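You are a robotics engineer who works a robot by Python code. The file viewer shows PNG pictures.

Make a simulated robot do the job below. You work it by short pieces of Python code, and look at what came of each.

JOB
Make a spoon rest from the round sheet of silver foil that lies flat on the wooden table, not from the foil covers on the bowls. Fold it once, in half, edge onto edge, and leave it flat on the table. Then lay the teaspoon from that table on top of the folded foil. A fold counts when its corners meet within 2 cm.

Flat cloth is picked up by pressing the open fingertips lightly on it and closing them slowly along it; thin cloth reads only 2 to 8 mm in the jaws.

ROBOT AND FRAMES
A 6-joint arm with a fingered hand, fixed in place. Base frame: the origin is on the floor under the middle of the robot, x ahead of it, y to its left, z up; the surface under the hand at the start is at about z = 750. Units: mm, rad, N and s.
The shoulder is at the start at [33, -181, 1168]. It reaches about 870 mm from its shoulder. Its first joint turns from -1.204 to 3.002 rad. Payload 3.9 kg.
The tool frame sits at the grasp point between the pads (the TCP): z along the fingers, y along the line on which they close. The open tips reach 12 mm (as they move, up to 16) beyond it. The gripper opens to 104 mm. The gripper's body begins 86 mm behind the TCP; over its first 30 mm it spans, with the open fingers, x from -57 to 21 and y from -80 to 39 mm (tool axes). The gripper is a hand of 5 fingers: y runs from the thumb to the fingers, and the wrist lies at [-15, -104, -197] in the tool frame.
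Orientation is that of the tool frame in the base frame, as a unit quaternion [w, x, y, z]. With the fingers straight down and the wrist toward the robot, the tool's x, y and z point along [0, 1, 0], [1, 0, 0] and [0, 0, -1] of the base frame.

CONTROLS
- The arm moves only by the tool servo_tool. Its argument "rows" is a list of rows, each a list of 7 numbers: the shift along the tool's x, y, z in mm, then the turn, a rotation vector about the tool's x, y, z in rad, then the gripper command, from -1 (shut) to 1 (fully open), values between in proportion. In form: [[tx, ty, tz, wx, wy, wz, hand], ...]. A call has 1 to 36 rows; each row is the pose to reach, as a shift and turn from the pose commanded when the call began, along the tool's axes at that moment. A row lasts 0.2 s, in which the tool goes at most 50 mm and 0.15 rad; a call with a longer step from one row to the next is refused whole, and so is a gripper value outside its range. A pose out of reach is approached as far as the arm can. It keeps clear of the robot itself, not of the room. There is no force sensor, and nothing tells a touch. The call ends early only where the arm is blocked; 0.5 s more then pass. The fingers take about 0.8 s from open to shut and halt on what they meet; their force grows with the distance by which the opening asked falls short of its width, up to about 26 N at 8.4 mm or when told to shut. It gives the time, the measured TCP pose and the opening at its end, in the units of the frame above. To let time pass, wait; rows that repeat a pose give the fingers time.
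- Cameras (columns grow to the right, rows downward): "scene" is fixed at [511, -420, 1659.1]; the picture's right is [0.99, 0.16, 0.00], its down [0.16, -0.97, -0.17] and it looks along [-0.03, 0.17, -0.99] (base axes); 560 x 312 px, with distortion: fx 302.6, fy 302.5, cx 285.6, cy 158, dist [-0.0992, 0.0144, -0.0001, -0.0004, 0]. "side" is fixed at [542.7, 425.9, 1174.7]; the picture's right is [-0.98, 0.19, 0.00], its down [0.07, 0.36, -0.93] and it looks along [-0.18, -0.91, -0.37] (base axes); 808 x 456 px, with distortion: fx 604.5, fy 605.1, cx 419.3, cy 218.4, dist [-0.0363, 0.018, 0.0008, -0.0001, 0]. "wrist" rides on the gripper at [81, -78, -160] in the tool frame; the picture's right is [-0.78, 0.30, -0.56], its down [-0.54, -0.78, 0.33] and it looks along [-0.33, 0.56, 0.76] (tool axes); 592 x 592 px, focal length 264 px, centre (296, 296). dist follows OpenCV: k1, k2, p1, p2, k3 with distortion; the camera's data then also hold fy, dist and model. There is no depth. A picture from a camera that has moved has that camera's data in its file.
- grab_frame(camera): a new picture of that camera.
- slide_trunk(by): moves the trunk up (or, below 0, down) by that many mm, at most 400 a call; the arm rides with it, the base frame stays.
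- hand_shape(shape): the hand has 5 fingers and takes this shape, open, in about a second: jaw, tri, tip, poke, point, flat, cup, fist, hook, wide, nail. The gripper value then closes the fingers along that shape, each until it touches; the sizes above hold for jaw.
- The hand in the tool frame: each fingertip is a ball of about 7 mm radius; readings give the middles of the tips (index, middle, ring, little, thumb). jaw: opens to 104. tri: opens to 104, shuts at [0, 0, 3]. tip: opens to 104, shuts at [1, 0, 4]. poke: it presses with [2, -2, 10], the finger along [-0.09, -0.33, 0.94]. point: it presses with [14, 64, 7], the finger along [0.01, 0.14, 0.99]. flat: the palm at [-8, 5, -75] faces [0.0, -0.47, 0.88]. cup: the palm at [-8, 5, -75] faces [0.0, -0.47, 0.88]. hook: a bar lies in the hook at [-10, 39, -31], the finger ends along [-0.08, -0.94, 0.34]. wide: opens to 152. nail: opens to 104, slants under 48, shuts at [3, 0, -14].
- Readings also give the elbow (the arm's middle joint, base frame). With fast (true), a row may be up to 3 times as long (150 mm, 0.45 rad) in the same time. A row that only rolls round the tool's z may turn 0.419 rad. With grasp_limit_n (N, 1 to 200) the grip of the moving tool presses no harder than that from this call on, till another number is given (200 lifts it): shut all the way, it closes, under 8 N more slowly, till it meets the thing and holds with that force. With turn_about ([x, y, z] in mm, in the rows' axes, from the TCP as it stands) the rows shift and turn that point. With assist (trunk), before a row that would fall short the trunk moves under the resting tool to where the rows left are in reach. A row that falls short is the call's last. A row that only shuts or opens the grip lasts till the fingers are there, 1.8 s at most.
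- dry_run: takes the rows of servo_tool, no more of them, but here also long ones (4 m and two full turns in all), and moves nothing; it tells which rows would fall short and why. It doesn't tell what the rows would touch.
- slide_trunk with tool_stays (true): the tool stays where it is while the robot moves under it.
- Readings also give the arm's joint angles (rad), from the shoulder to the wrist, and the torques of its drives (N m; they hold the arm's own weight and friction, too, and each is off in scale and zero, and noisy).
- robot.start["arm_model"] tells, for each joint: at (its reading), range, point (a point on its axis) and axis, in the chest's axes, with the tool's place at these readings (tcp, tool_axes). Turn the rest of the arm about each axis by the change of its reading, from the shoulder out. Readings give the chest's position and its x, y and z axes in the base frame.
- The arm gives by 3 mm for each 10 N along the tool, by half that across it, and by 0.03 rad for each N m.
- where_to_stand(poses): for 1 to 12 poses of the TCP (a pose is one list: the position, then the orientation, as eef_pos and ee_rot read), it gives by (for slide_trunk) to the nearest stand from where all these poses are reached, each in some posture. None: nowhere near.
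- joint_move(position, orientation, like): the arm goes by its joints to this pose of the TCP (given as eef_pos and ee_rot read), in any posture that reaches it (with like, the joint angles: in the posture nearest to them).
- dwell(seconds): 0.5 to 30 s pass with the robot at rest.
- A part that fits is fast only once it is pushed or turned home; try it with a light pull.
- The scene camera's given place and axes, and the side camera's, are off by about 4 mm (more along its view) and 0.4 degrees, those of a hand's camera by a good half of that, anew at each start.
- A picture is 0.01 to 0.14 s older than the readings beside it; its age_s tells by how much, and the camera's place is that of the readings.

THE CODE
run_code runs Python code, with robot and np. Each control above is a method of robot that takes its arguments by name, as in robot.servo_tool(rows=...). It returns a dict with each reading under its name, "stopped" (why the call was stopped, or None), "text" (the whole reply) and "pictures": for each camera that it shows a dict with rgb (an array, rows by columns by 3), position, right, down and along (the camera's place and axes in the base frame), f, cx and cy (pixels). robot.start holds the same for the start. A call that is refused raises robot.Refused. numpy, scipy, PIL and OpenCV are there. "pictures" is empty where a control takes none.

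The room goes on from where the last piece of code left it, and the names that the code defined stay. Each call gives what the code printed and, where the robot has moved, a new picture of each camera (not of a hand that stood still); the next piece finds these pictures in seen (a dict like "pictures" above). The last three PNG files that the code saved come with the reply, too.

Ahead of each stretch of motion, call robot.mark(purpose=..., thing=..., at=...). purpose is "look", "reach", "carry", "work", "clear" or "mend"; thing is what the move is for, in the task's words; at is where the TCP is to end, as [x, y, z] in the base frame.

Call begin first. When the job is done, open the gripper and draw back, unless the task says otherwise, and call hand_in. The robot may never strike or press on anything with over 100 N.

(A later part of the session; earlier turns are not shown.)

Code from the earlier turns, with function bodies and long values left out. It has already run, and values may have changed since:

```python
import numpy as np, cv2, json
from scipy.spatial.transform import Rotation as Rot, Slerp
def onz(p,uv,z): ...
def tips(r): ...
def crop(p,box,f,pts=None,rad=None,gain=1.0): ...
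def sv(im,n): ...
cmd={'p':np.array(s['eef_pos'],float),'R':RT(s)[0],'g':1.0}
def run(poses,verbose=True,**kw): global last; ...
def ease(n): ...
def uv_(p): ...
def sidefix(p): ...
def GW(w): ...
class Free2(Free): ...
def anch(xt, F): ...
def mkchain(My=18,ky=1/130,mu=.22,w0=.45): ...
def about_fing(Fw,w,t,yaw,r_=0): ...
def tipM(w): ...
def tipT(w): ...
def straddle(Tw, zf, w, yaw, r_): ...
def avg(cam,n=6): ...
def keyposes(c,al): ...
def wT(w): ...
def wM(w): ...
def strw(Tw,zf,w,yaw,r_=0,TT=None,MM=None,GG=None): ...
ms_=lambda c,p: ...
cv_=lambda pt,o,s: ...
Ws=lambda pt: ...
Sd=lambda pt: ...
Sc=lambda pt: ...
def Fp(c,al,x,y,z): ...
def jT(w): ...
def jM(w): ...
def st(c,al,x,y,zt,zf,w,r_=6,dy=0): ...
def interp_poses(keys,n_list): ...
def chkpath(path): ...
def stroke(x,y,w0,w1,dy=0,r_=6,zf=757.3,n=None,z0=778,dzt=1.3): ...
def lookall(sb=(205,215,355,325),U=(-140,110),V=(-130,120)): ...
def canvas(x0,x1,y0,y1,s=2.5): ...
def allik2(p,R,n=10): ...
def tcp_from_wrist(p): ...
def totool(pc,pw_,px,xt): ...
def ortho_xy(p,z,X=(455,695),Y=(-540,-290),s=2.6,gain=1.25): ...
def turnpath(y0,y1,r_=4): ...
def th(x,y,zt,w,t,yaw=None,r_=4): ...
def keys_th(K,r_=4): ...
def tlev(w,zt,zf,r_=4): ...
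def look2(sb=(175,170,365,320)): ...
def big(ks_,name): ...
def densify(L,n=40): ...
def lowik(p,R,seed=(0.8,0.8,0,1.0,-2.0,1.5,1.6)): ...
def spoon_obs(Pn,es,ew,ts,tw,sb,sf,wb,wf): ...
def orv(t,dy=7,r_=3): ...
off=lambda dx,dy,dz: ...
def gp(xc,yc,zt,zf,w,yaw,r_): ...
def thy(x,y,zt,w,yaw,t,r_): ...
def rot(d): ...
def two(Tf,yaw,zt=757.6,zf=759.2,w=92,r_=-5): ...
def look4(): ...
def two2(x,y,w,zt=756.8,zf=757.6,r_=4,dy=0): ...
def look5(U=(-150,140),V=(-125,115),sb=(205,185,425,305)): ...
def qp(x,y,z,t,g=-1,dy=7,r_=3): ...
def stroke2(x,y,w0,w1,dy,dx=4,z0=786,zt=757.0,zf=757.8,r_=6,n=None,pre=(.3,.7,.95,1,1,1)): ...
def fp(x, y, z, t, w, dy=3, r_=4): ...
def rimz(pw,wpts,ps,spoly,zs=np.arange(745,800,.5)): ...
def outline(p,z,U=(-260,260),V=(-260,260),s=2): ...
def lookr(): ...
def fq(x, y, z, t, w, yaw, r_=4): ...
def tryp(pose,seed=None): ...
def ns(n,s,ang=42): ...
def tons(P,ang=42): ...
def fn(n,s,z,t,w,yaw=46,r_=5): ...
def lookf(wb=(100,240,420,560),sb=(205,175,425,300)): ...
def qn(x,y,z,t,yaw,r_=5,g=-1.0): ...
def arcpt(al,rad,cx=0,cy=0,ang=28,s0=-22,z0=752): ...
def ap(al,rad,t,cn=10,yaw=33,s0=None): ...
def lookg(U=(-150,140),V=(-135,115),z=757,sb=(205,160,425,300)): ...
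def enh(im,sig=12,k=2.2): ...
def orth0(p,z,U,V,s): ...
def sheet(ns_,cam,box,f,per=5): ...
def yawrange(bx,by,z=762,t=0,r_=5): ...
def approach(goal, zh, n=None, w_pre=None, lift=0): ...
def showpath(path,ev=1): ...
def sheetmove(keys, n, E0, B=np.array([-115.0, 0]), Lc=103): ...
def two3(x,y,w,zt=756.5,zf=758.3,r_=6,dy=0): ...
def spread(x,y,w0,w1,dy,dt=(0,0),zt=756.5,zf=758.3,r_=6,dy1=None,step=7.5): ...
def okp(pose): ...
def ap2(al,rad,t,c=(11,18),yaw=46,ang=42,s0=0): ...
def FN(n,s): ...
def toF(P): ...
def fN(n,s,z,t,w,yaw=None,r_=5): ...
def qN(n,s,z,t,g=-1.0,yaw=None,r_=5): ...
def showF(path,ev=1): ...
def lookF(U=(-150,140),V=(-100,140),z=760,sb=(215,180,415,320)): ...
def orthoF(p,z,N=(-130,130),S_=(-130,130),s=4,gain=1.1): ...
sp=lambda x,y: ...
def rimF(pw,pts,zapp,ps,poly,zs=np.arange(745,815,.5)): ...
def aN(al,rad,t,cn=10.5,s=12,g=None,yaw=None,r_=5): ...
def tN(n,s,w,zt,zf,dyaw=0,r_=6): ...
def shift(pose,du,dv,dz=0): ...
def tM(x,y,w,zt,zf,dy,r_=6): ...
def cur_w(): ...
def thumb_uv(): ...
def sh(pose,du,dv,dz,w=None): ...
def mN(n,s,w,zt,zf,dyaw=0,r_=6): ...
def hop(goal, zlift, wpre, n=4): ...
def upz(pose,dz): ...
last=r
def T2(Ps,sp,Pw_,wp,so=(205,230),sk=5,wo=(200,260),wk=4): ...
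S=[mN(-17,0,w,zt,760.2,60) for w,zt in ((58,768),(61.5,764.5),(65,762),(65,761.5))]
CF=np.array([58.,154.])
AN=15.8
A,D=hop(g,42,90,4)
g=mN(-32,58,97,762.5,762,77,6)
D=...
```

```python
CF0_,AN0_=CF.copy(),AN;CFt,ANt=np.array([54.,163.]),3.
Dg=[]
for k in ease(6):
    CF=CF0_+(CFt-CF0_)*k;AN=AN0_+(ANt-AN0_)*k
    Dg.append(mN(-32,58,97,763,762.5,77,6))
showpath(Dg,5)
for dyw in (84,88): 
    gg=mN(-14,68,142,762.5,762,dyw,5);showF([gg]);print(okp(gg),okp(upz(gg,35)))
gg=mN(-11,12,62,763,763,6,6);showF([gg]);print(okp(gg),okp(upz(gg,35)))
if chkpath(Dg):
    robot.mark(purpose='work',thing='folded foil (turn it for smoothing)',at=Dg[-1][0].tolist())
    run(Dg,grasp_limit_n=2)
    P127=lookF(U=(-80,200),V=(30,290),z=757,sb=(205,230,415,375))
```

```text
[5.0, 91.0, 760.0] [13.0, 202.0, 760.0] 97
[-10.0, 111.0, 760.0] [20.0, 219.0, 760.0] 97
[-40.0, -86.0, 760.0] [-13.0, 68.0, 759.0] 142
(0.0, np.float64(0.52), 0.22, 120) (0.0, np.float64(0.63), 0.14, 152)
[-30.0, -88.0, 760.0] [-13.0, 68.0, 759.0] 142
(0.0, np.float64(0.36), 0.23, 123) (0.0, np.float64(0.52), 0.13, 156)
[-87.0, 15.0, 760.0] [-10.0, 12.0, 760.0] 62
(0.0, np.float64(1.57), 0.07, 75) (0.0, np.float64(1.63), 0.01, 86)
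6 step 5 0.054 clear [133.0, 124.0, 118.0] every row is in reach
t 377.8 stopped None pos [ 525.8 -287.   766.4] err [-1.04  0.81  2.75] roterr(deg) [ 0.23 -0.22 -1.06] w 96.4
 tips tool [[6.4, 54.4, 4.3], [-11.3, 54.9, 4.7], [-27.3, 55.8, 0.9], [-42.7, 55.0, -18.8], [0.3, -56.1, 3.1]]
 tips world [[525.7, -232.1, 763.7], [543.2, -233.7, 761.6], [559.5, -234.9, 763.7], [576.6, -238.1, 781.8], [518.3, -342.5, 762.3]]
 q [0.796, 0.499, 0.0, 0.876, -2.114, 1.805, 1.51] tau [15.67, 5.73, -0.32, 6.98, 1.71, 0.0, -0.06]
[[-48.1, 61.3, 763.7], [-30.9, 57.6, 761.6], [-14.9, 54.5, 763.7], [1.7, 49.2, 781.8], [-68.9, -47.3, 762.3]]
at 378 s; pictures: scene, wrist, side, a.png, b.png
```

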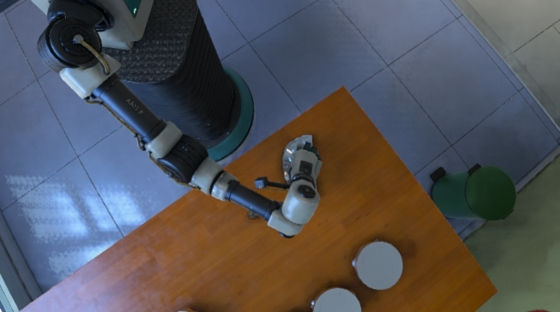

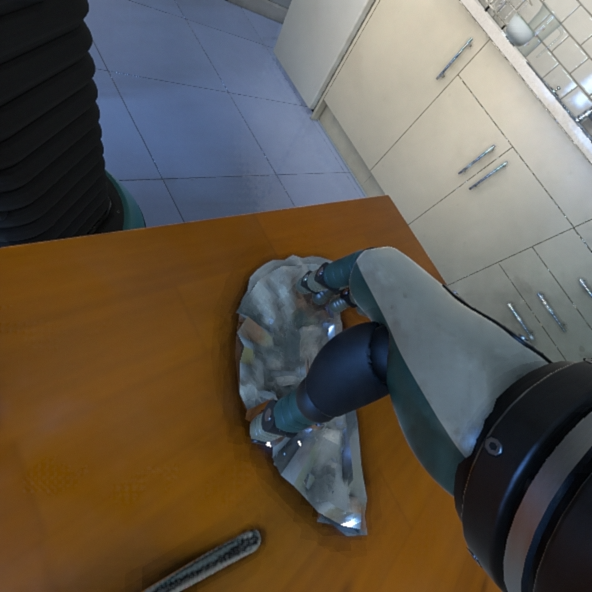

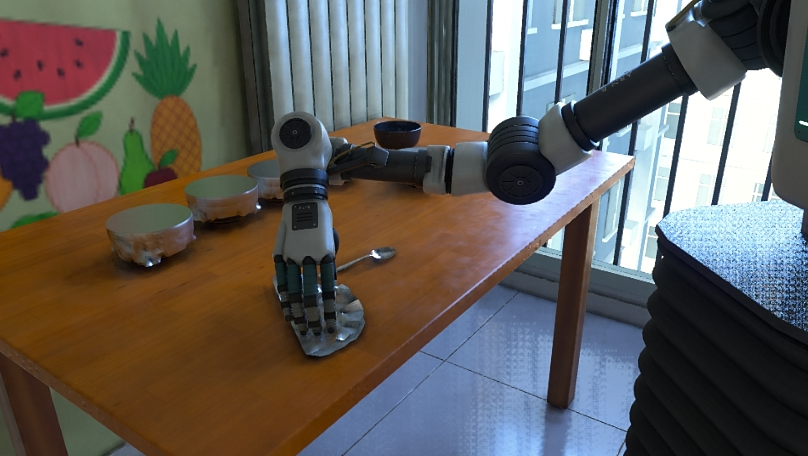

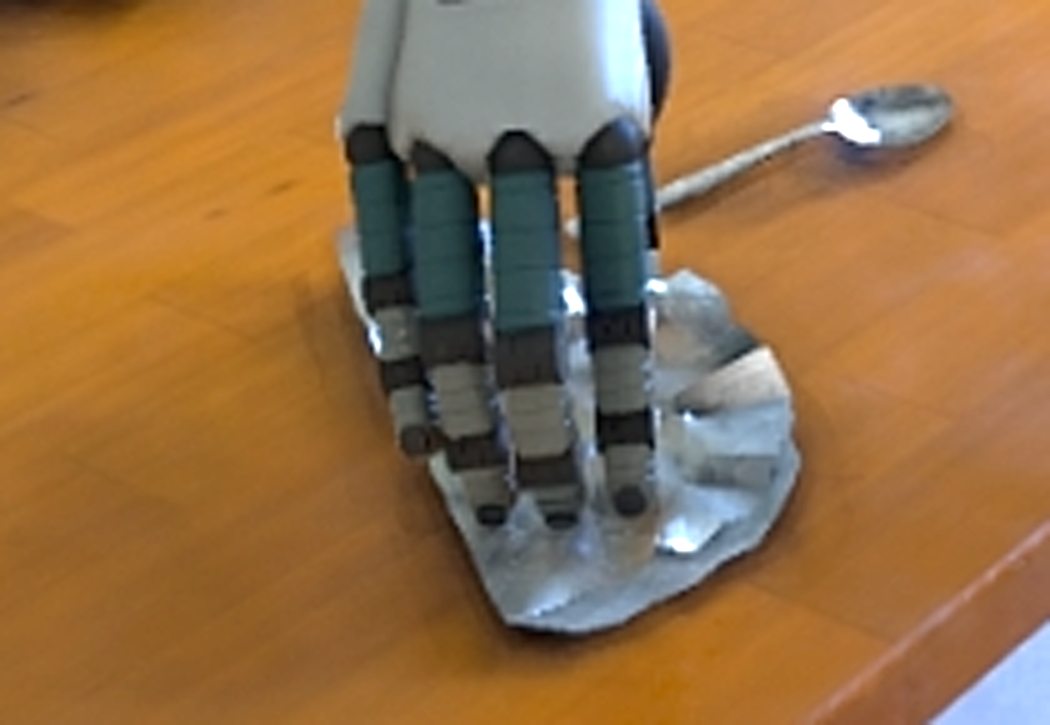

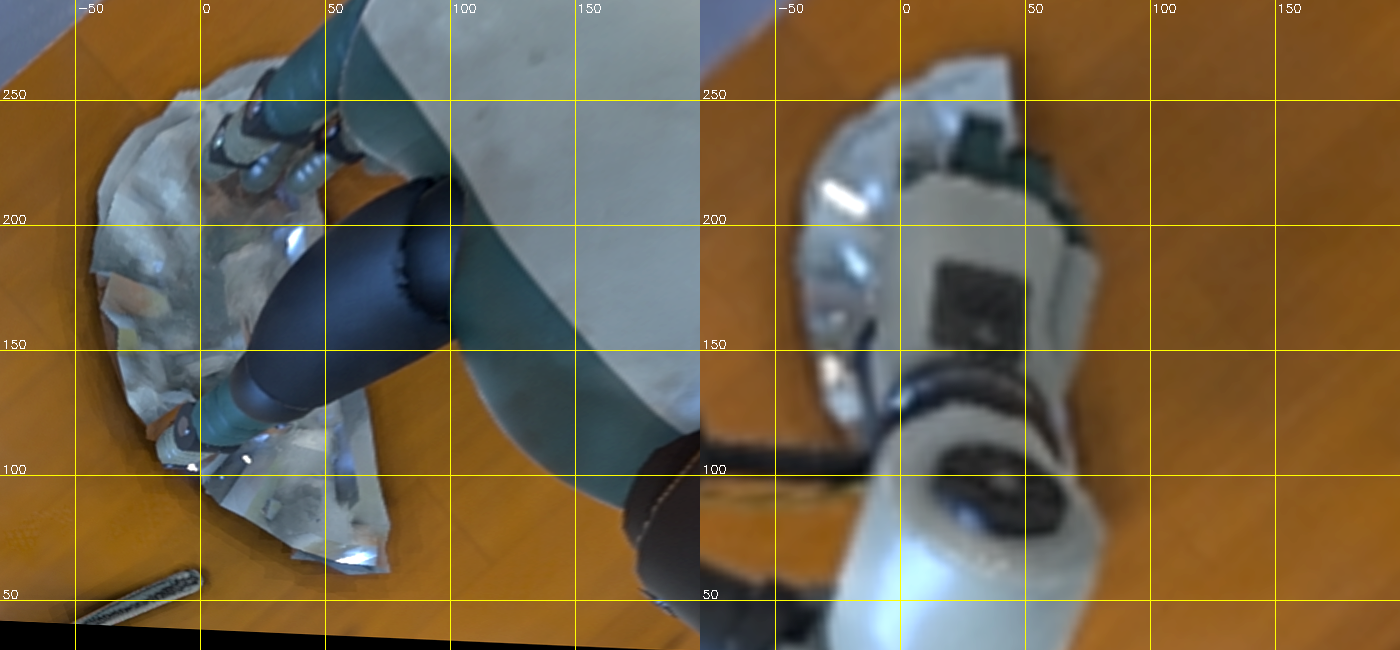

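```python
CF=np.array([54.5,164.5]);AN=6.4
g=mN(-10,-9,58,763,763,24,6);showF([g]);print(okp(g),okp(upz(g,36)))
A,D=hop(g,38,52,9)
if chkpath(A):
    robot.mark(purpose='reach',thing='folded foil (press its rim flat)',at=g[0].tolist())
    run(A,grasp_limit_n=200)
    P128=lookF(U=(-80,200),V=(30,290),z=762,sb=(205,230,415,375))
    sv(orthoF(P128['wrist'],765,(-120,30),(-120,120),4),'f')
```

```text
[-80.0, -29.0, 760.0] [-9.0, -9.0, 760.0] 58
(0.0, np.float64(1.27), 0.65, 92) (0.0, np.float64(1.33), 0.58, 103)
11 step 17 0.144 clear [123.0, 125.0, 110.0, 104.0, 104.0] every row is in reach
t 380.4 stopped None pos [ 537.9 -307.2  804.2] err [-0.57  0.9   1.85] roterr(deg) [ 0.22 -0.83 -1.2 ] w 51.7
 tips tool [[6.7, 33.3, 4.0], [-10.7, 33.1, 3.0], [-28.3, 32.7, 1.3], [-43.3, 35.3, -11.7], [-0.5, -34.3, 3.1]]
 tips world [[562.0, -283.0, 802.3], [571.4, -297.7, 801.5], [580.7, -312.7, 801.5], [591.4, -325.1, 813.0], [509.4, -326.1, 799.6]]
 q [0.511, 0.688, 0.0, 1.37, -1.988, 1.337, 2.464] tau [12.63, 7.95, -0.44, 6.14, 1.45, -0.59, -0.08]
[[-18.5, 6.1, 802.3], [-11.9, -10.0, 801.5], [-5.4, -26.5, 801.5], [2.8, -40.6, 813.0], [-78.0, -26.8, 799.6]]
at 380 s; pictures: scene, wrist, side, a.png, b.png, f.png
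```

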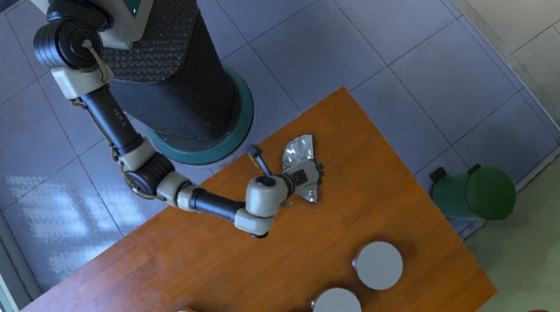

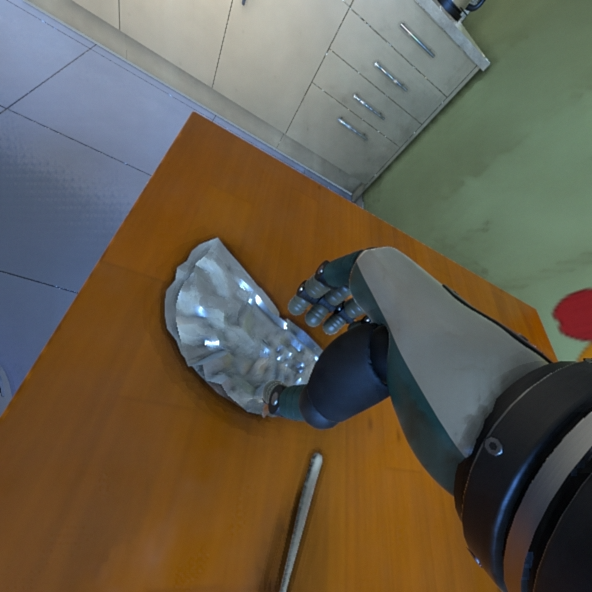

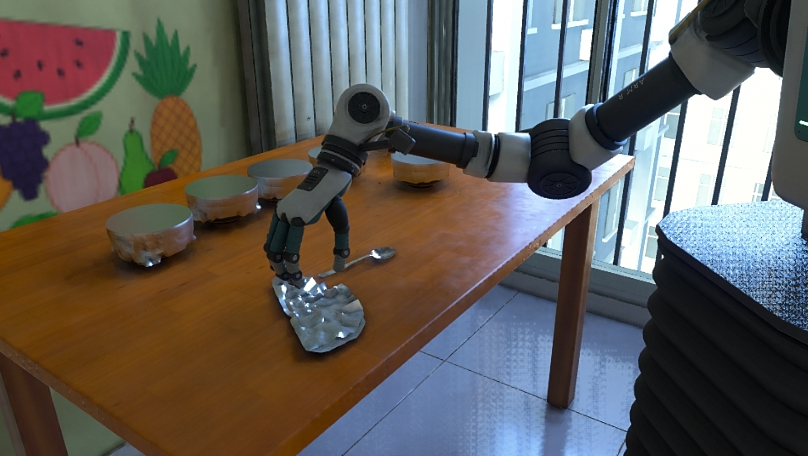

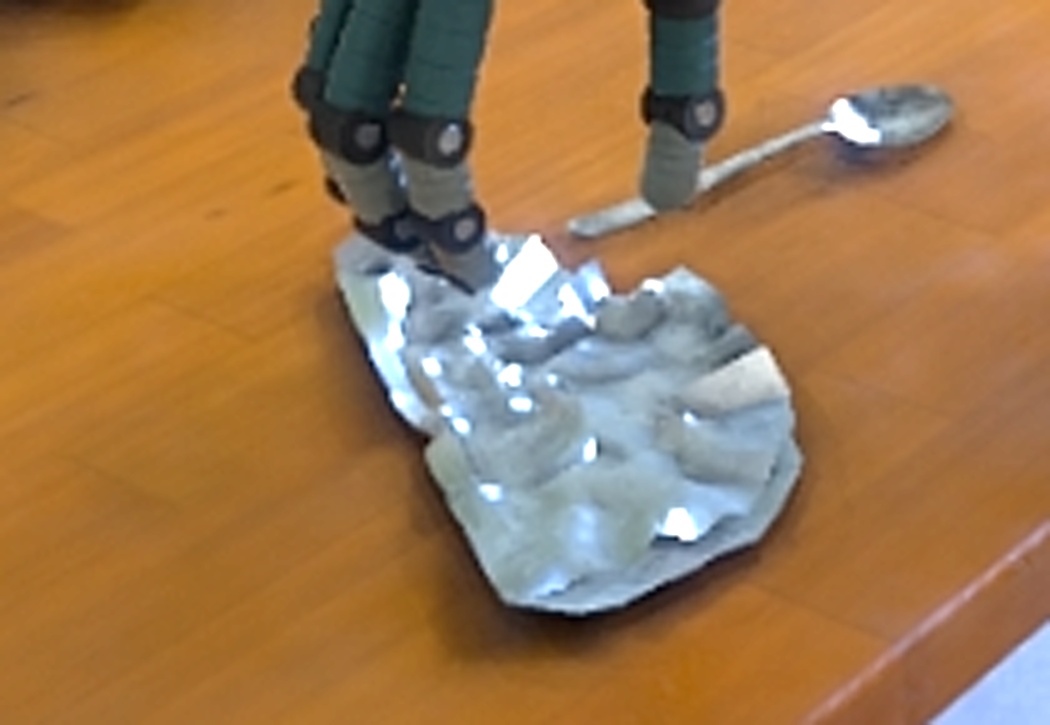

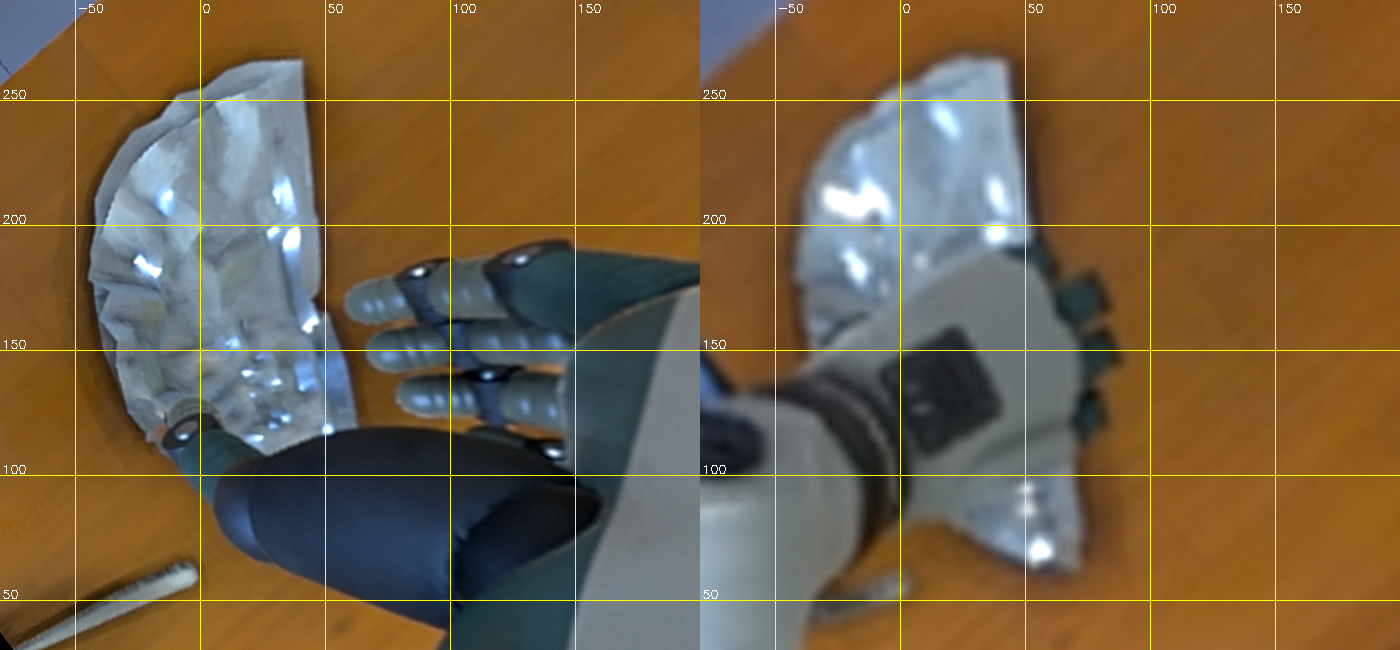

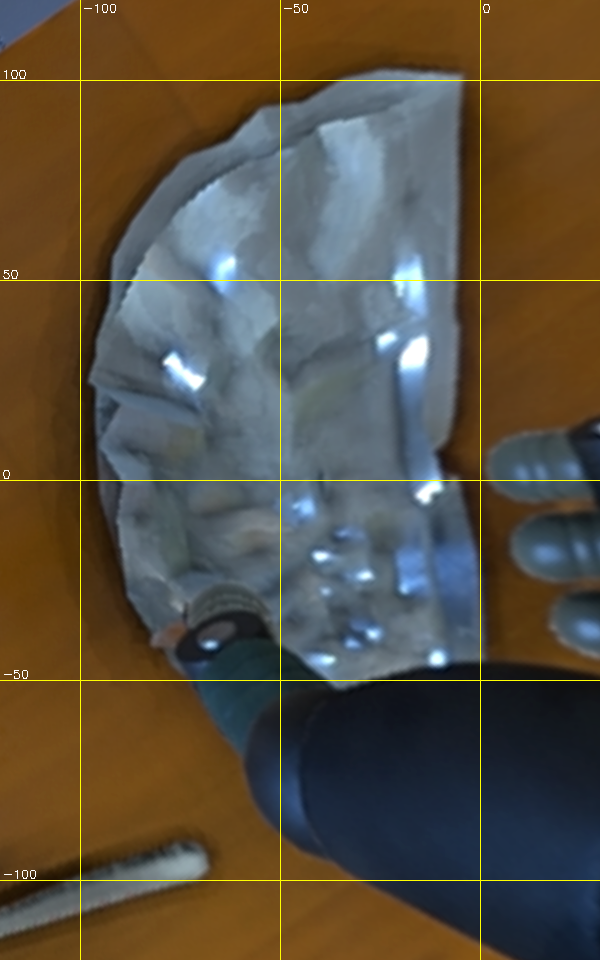

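```python
def sideF(Ps,sp,zs=(755,760,765,770,775,780),so=(205,230),sk=5):
    sf=sidefix(Ps);return [np.round(toF(uv_(onz(sf,[(so[0]+sp[0]/sk-.5,so[1]+sp[1]/sk-.5)],z)))[0]).astype(int).tolist() for z in zs]
for sp in ((540,235),(592,262),(682,268),(765,346),(333,255),(505,606),(430,450)): print(sp,sideF(P128['side'],sp))
sv(orthoF(P127['wrist'],768,(-110,30),(-120,40),6,1.3),'f')
```

```text
(540, 235) [[-53, -96, 755], [-51, -87, 760], [-50, -77, 765], [-48, -68, 770], [-46, -58, 775], [-45, -49, 780]]
(592, 262) [[-64, -74, 755], [-62, -65, 760], [-60, -56, 765], [-58, -46, 770], [-56, -37, 775], [-55, -28, 780]]
(682, 268) [[-87, -61, 755], [-85, -52, 760], [-83, -43, 765], [-81, -34, 770], [-79, -25, 775], [-77, -15, 780]]
(765, 346) [[-97, -9, 755], [-95, 0, 760], [-93, 9, 765], [-91, 17, 770], [-89, 26, 775], [-86, 34, 780]]
(333, 255) [[6, -106, 755], [7, -96, 760], [8, -87, 765], [9, -77, 770], [10, -67, 775], [11, -58, 780]]
(505, 606) [[-5, 89, 755], [-4, 97, 760], [-3, 104, 765], [-1, 111, 770], [0, 119, 775], [1, 126, 780]]
(430, 450) [[-1, 12, 755], [0, 21, 760], [1, 29, 765], [2, 37, 770], [4, 45, 775], [5, 54, 780]]
at 380 s; pictures: f.png
```

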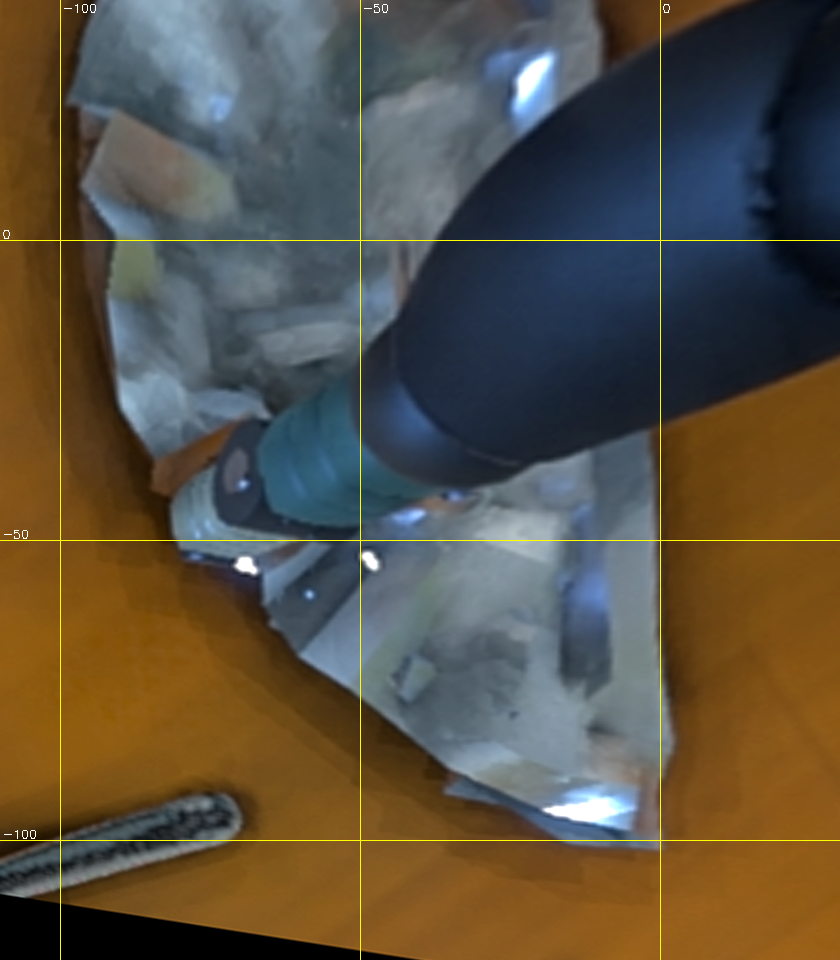

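```python
def lightpress(g,D,zt_=762.3,zf_=762.0,**kw):
    # down to 5 mm above, then the last bit by the measured tip heights
    run(D+[upz(g,5)],verbose=False,**kw);T=tips(last)
    dz=min(T[4,2]-zt_,T[:3,2].min()-zf_+.8)*.5+.5*np.mean([T[4,2]-zt_,T[:3,2].min()-zf_]);print('above',T[:,2].round(1),round(dz,1))
    run([upz(g,5-dz*.7),upz(g,5-dz)])
g=mN(-10,-9,58,764.3,763,24,6)
D=[upz(g,dz) for dz in (29,19,11)]
if chkpath(D+[g]):
    robot.mark(purpose='work',thing='folded foil (press its rim flat)',at=g[0].tolist())
    lightpress(g,D,grasp_limit_n=2)
    P129=lookF(U=(-80,200),V=(30,290),z=757,sb=(205,230,415,375))
```

```text
4 step 11 0.018 clear [102.0, 93.0, 93.0] every row is in reach
above [768.4 767.2 767.5 778.3 767.2] 5.0
t 382.3 stopped None pos [ 539.7 -308.9  765.8] err [ 1.17 -0.84  0.79] roterr(deg) [ 0.25 -0.5  -1.13] w 56.9
 tips tool [[5.8, 36.0, 3.5], [-10.7, 36.3, 3.0], [-27.8, 36.2, 0.9], [-42.9, 38.6, -11.5], [0.1, -37.2, 2.7]]
 tips world [[566.5, -284.0, 763.6], [575.8, -297.6, 762.4], [585.1, -312.0, 762.7], [595.9, -324.5, 773.5], [508.4, -329.0, 762.4]]
 q [0.492, 0.648, 0.0, 1.297, -2.021, 1.293, 2.396] tau [12.47, 8.13, -0.31, 6.71, 1.61, -0.57, -0.06]
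[[-14.3, 4.3, 763.6], [-7.6, -10.8, 762.4], [-1.0, -26.7, 762.7], [7.4, -40.9, 773.5], [-79.5, -29.5, 762.4]]
at 382 s; pictures: scene, wrist, side, a.png, b.png
```

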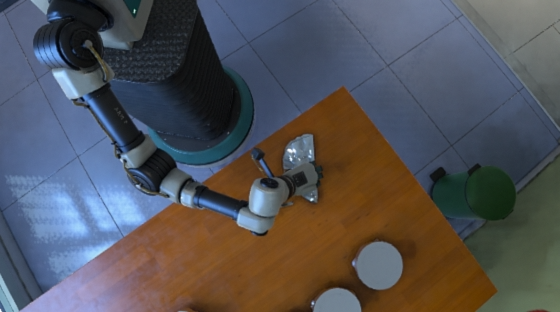

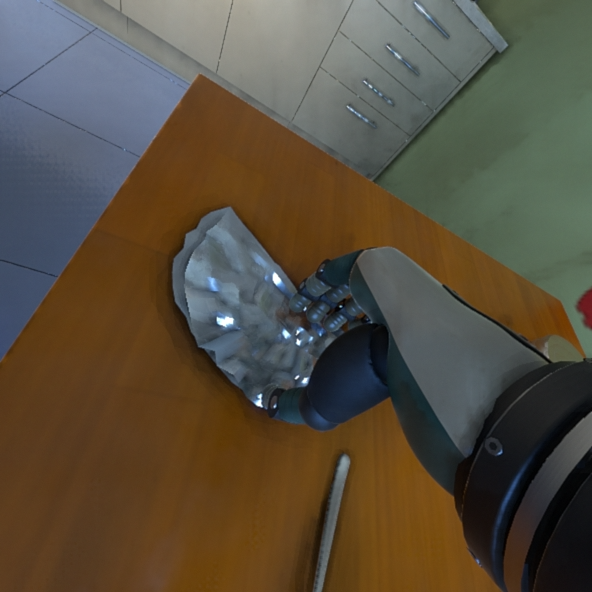

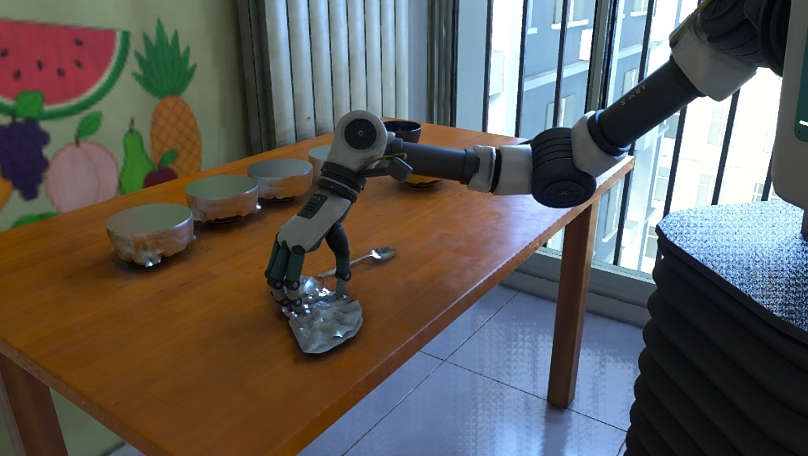

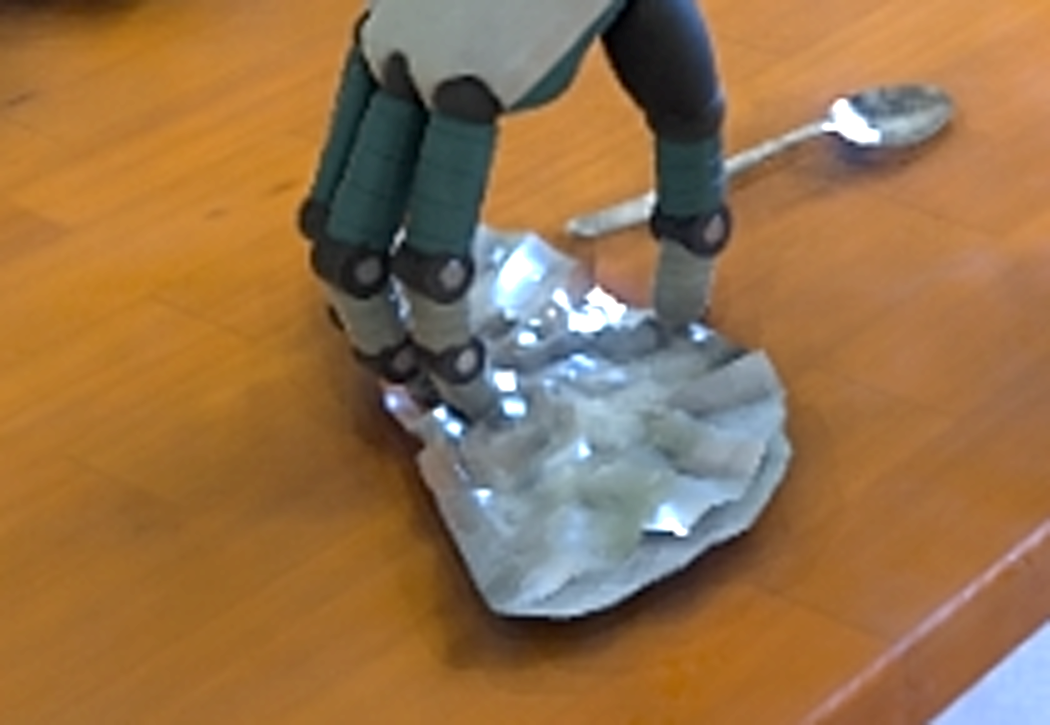

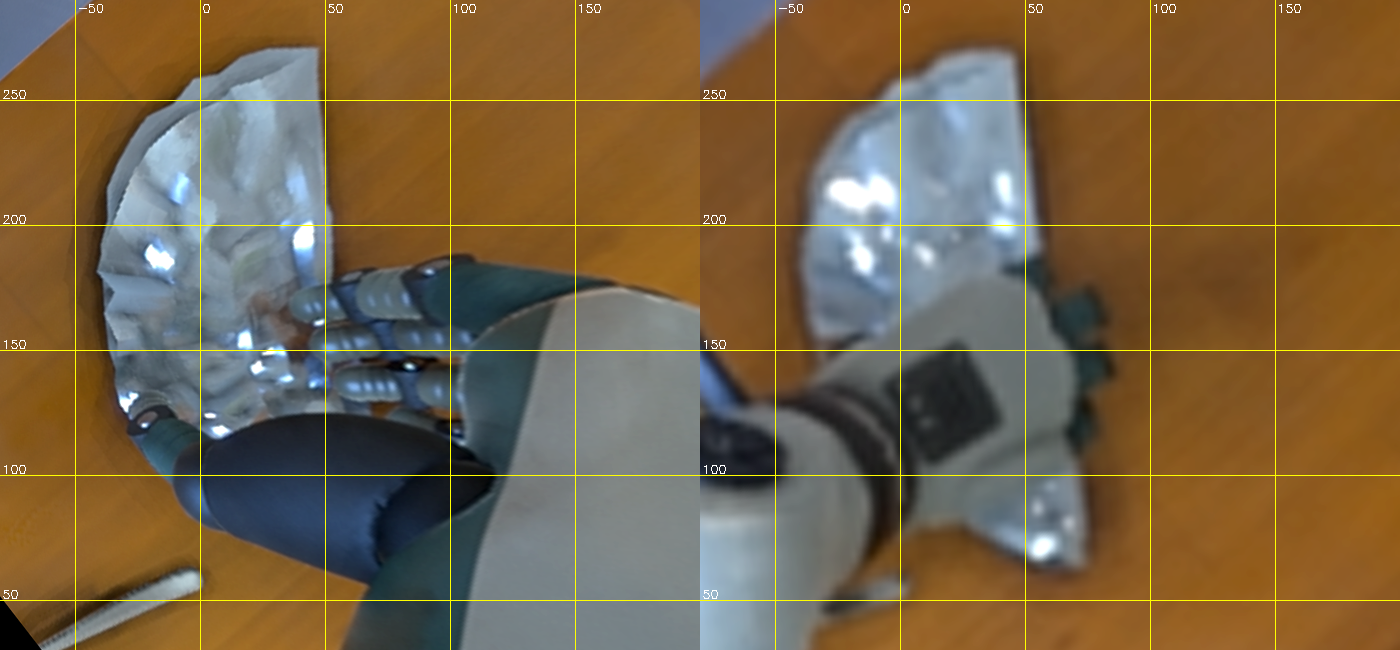

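```python
g=two3(-32,174,63,764.3,763,6,9);showpath([g]);print(okp(g),okp(upz(g,26)))
A,D=hop(g,27,54,4)
if chkpath(A+D):
    robot.mark(purpose='work',thing='folded foil (press its rim flat)',at=g[0].tolist())
    run(A,verbose=False,grasp_limit_n=200);lightpress(g,D[:2],zt_=761.8,grasp_limit_n=2)
    P130=lookF(U=(-80,200),V=(30,290),z=757,sb=(205,230,415,375))
```

```text
[-31.0, 174.0, 762.0] [47.0, 175.0, 760.0] 63
(0.0, np.float64(1.56), 0.07, 75) (0.0, np.float64(1.6), 0.03, 83)
11 step 12 0.128 clear [95.0, 92.0, 81.0, 75.0, 75.0] every row is in reach
above [769.6 767.9 767.7 779.1 767. ] 5.4
t 385.9 stopped None pos [ 533.7 -274.3  766.8] err [ 0.23 -0.05  2.16] roterr(deg) [ 0.15 -0.82 -1.45] w 61.2
 tips tool [[6.3, 38.2, 2.8], [-10.7, 38.8, 2.7], [-27.5, 39.2, 1.2], [-42.6, 41.3, -11.9], [-0.2, -40.7, 2.5]]
 tips world [[569.9, -260.2, 765.6], [573.9, -276.7, 763.9], [577.6, -293.1, 763.7], [582.7, -308.8, 775.2], [493.9, -282.4, 763.3]]
 q [0.377, 0.614, 0.0, 1.581, -2.313, 1.206, 2.969] tau [11.43, 6.4, -0.35, 6.09, 1.26, -0.77, -0.11]
[[-6.7, 27.0, 765.6], [-5.7, 10.1, 763.9], [-5.0, -6.7, 763.7], [-2.8, -23.0, 775.2], [-85.4, 19.0, 763.3]]
at 386 s; pictures: scene, wrist, side, a.png, b.png
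```

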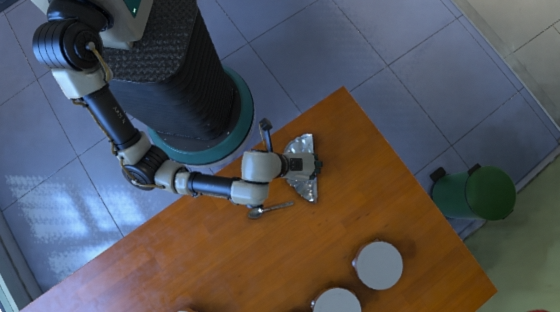

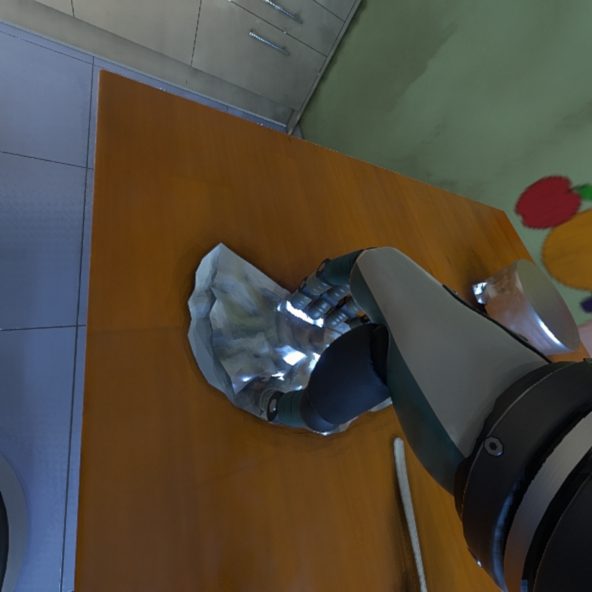

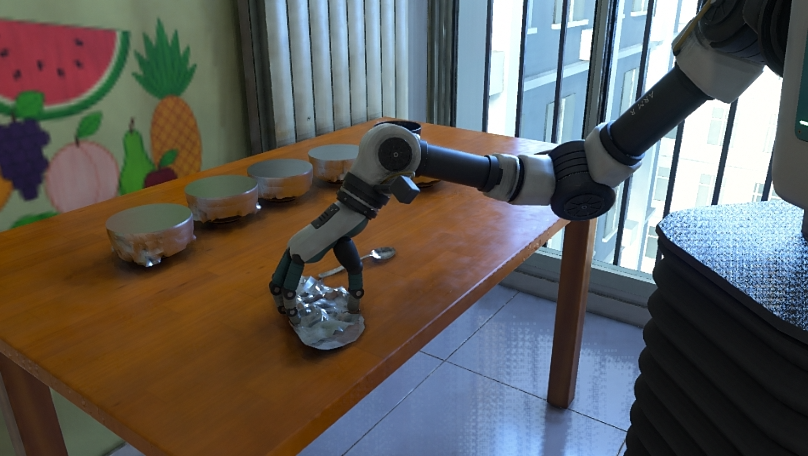

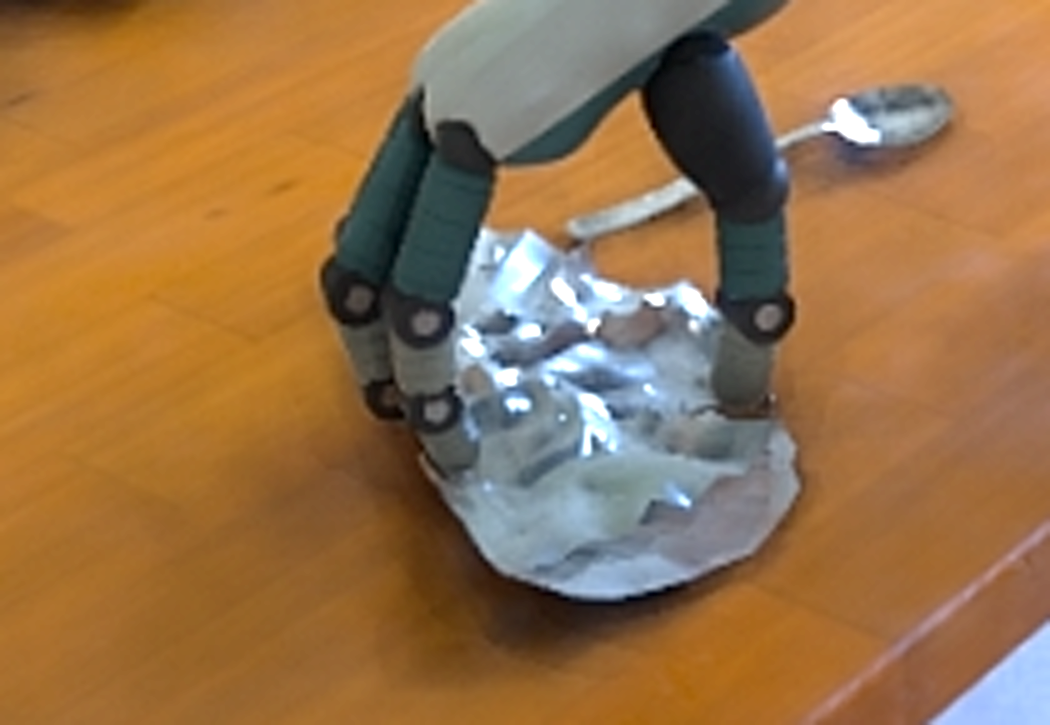

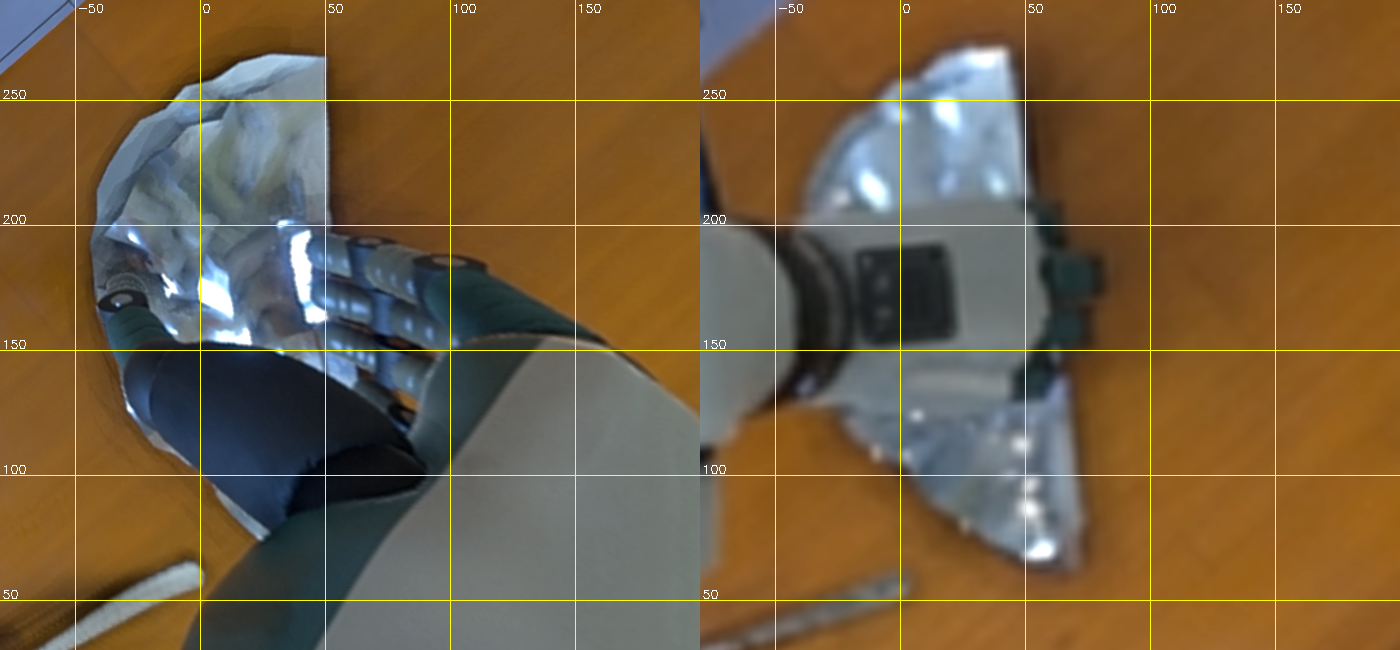

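```python
CF=np.array([57.5,167.]);AN=6.8
for dyw in (84,87,90):
    gg=mN(-27,72,138,764,762.5,dyw,6);showF([gg]);print(dyw,okp(gg),okp(upz(gg,36)))
g=mN(-27,72,138,764,762.5,87,6)
p0,R0_,g0_=cmd['p'].copy(),cmd['R'],cmd['g']
sl=Slerp([0,1],Rot.concatenate([R0_,g[1]]))
ks=np.cumsum([.4,.8]+[1]*9+[.8,.4]);ks/=ks[-1]
A=[(p0+[0,0,10],R0_,g0_),(p0+[0,0,28],R0_,g0_)]+[(p0+(g[0]-p0)*k+[0,0,38],sl(k),GW(63+(133-63)*k)) for k in ks]
if chkpath(A):
    robot.mark(purpose='reach',thing='folded foil (press its ends flat)',at=g[0].tolist())
    run(A,grasp_limit_n=200)
    P131=lookF(U=(-80,200),V=(30,290),z=762,sb=(205,230,415,375))
    sv(orthoF(P131['wrist'],762,(-120,30),(-120,120),4),'f')
```

```text
[-53.0, -79.0, 761.0] [-26.0, 72.0, 760.0] 138
84 (0.0, np.float64(0.57), 0.16, 124) (0.0, np.float64(0.67), 0.08, 151)
[-45.0, -80.0, 761.0] [-26.0, 72.0, 760.0] 138
87 (0.0, np.float64(0.48), 0.16, 126) (0.0, np.float64(0.6), 0.07, 158)
[-37.0, -81.0, 761.0] [-26.0, 72.0, 760.0] 138
90 (0.0, np.float64(0.36), 0.17, 128) (0.0, np.float64(0.52), 0.07, 162)
15 step 18 0.13 clear [78.0, 89.0, 98.0, 117.0, 146.0, 159.0] every row is in reach
t 389.5 stopped None pos [ 543.7 -295.4  793.1] err [-0.21 -1.07  1.69] roterr(deg) [ 0.33 -0.59 -0.94] w 133.5
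 tips tool [[7.3, 72.9, -6.2], [-10.9, 73.6, -5.6], [-28.2, 74.1, -9.2], [-42.4, 68.1, -27.3], [0.0, -73.9, -7.3]]
 tips world [[528.4, -223.9, 800.5], [546.2, -221.0, 798.2], [563.6, -218.4, 800.2], [580.0, -222.6, 816.8], [553.2, -368.7, 799.8]]
 q [0.998, 0.459, 0.0, 0.658, -2.286, 1.941, 1.241] tau [18.12, 3.75, -0.31, 6.36, 1.48, 0.33, -0.12]
[[-43.7, 68.4, 800.5], [-25.6, 67.9, 798.2], [-8.1, 67.2, 800.2], [7.3, 60.0, 816.8], [-46.4, -78.5, 799.8]]
at 390 s; pictures: scene, wrist, side, a.png, b.png, f.png
```

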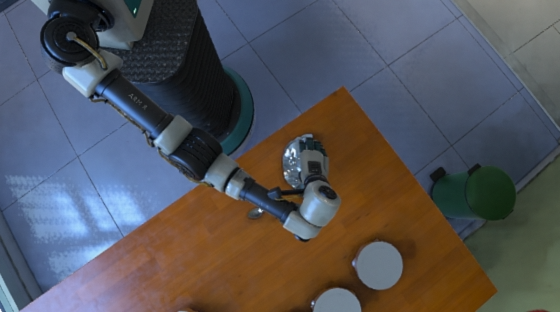

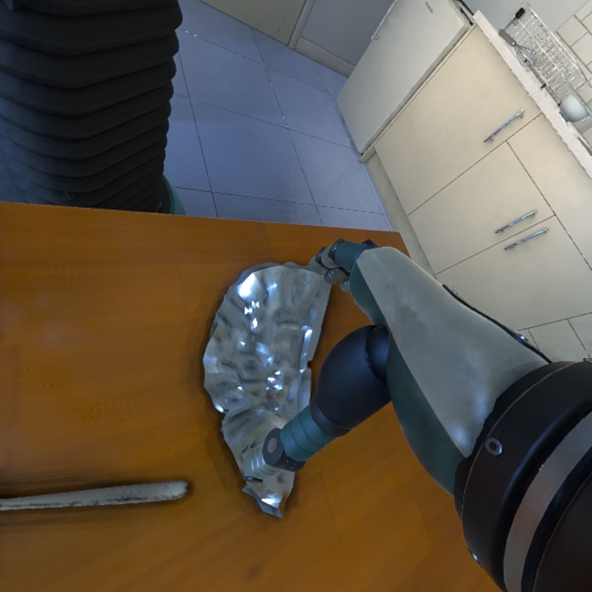

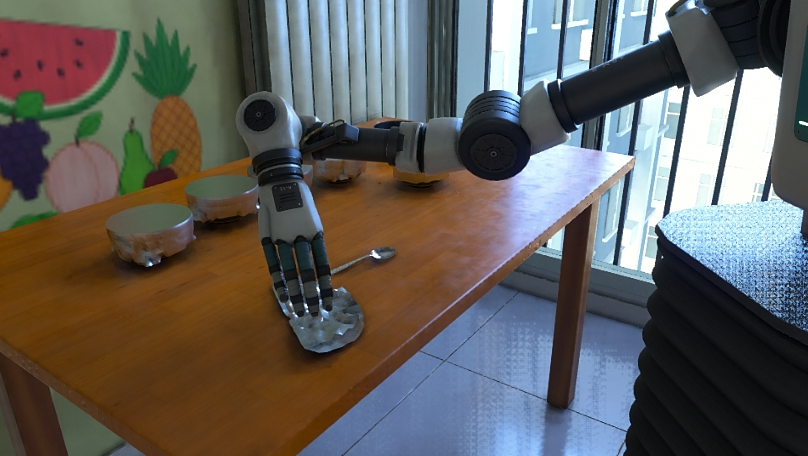

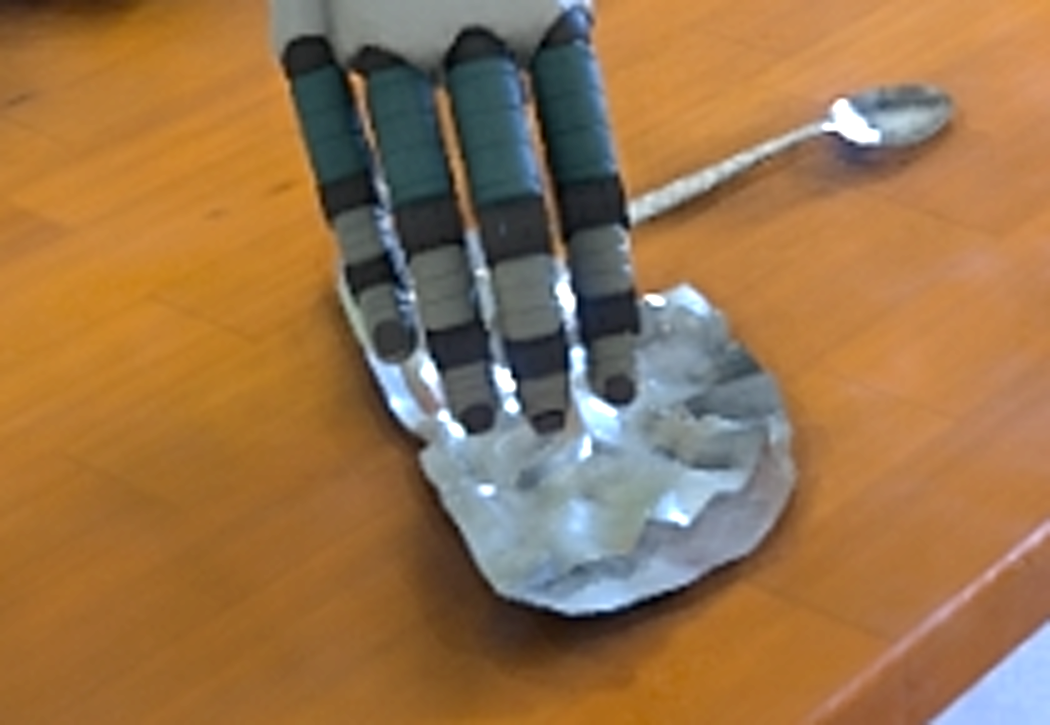

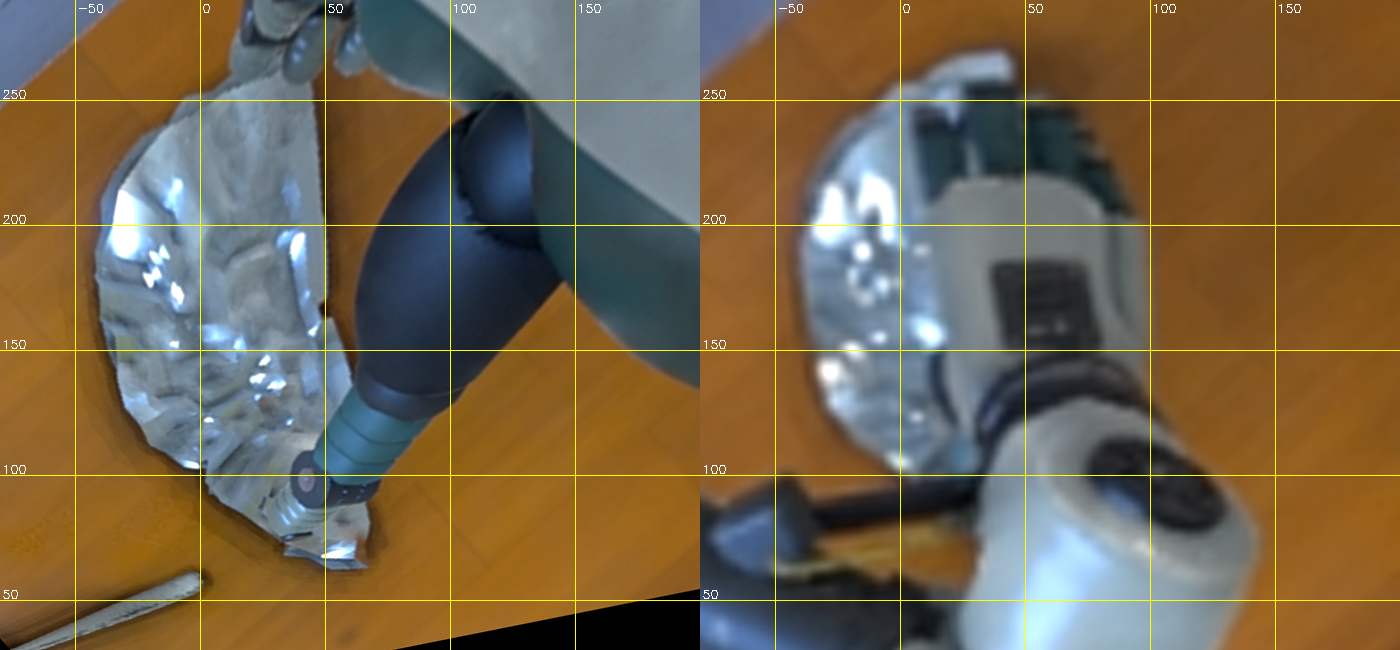

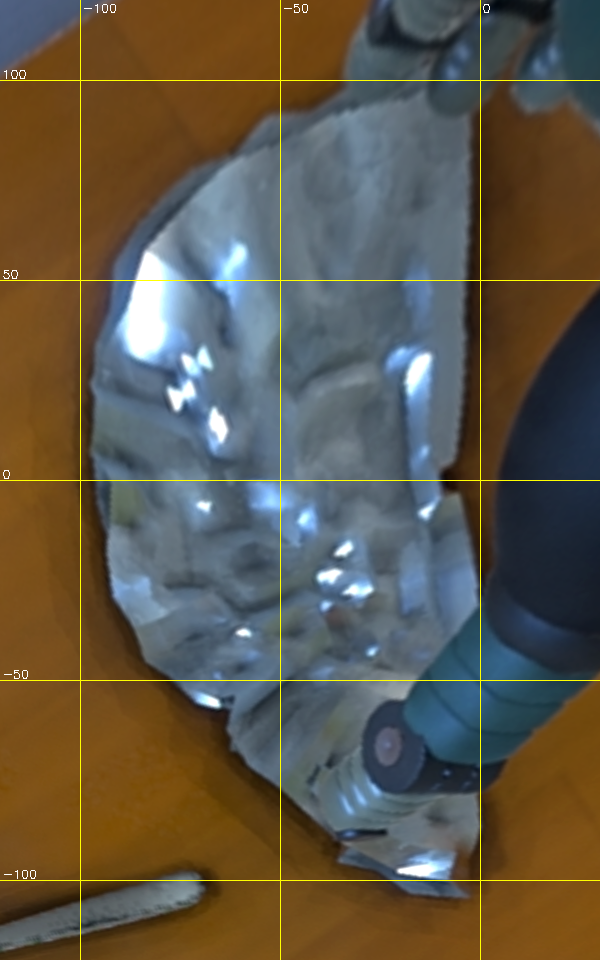

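```python
g=mN(-29,73,137,764,762.5,90,6);showF([g]);print(okp(g))
sl=Slerp([0,1],Rot.concatenate([cmd['R'],g[1]]))
D=[(cmd['p']+(g[0]-cmd['p'])*np.array([k1,k1,k2]),sl(k1),g[2]) for k1,k2 in ((.5,.2),(.9,.45),(1,.68))]
if chkpath(D+[g]):
    robot.mark(purpose='work',thing='folded foil (press its ends flat)',at=g[0].tolist())
    lightpress(g,D,zt_=762.5,zf_=761.3,grasp_limit_n=2)
    P132=lookF(U=(-80,200),V=(30,290),z=757,sb=(205,230,415,375))
    sv(orthoF(P132['wrist'],758,(-120,30),(-120,120),4),'f')
```

```text
[-39.0, -79.0, 761.0] [-28.0, 73.0, 760.0] 137
(0.0, np.float64(0.41), 0.16, 128)
4 step 12 0.026 clear [155.0, 128.0, 128.0] every row is in reach
above [767.5 764.6 767.3 787.6 767.5] 4.1
t 392.1 stopped None pos [ 546.3 -293.8  756.9] err [ 0.57 -0.61  2.22] roterr(deg) [ 0.03 -0.6  -1.16] w 135.8
 tips tool [[5.9, 75.1, -6.8], [-11.2, 75.3, -5.5], [-28.4, 76.2, -9.9], [-44.1, 72.3, -31.8], [-0.1, -75.7, -7.7]]
 tips world [[528.6, -220.7, 764.4], [545.2, -217.6, 761.5], [562.3, -213.8, 764.2], [580.4, -214.7, 784.5], [559.8, -368.3, 764.4]]
 q [1.035, 0.429, 0.0, 0.494, -2.367, 1.864, 1.107] tau [17.63, 4.3, -0.4, 6.81, 1.62, 0.41, -0.05]
[[-42.9, 71.6, 764.4], [-26.0, 71.4, 761.5], [-8.5, 72.0, 764.2], [9.2, 67.7, 784.5], [-39.9, -79.3, 764.4]]
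at 392 s; pictures: scene, wrist, side, a.png, b.png, f.png
```

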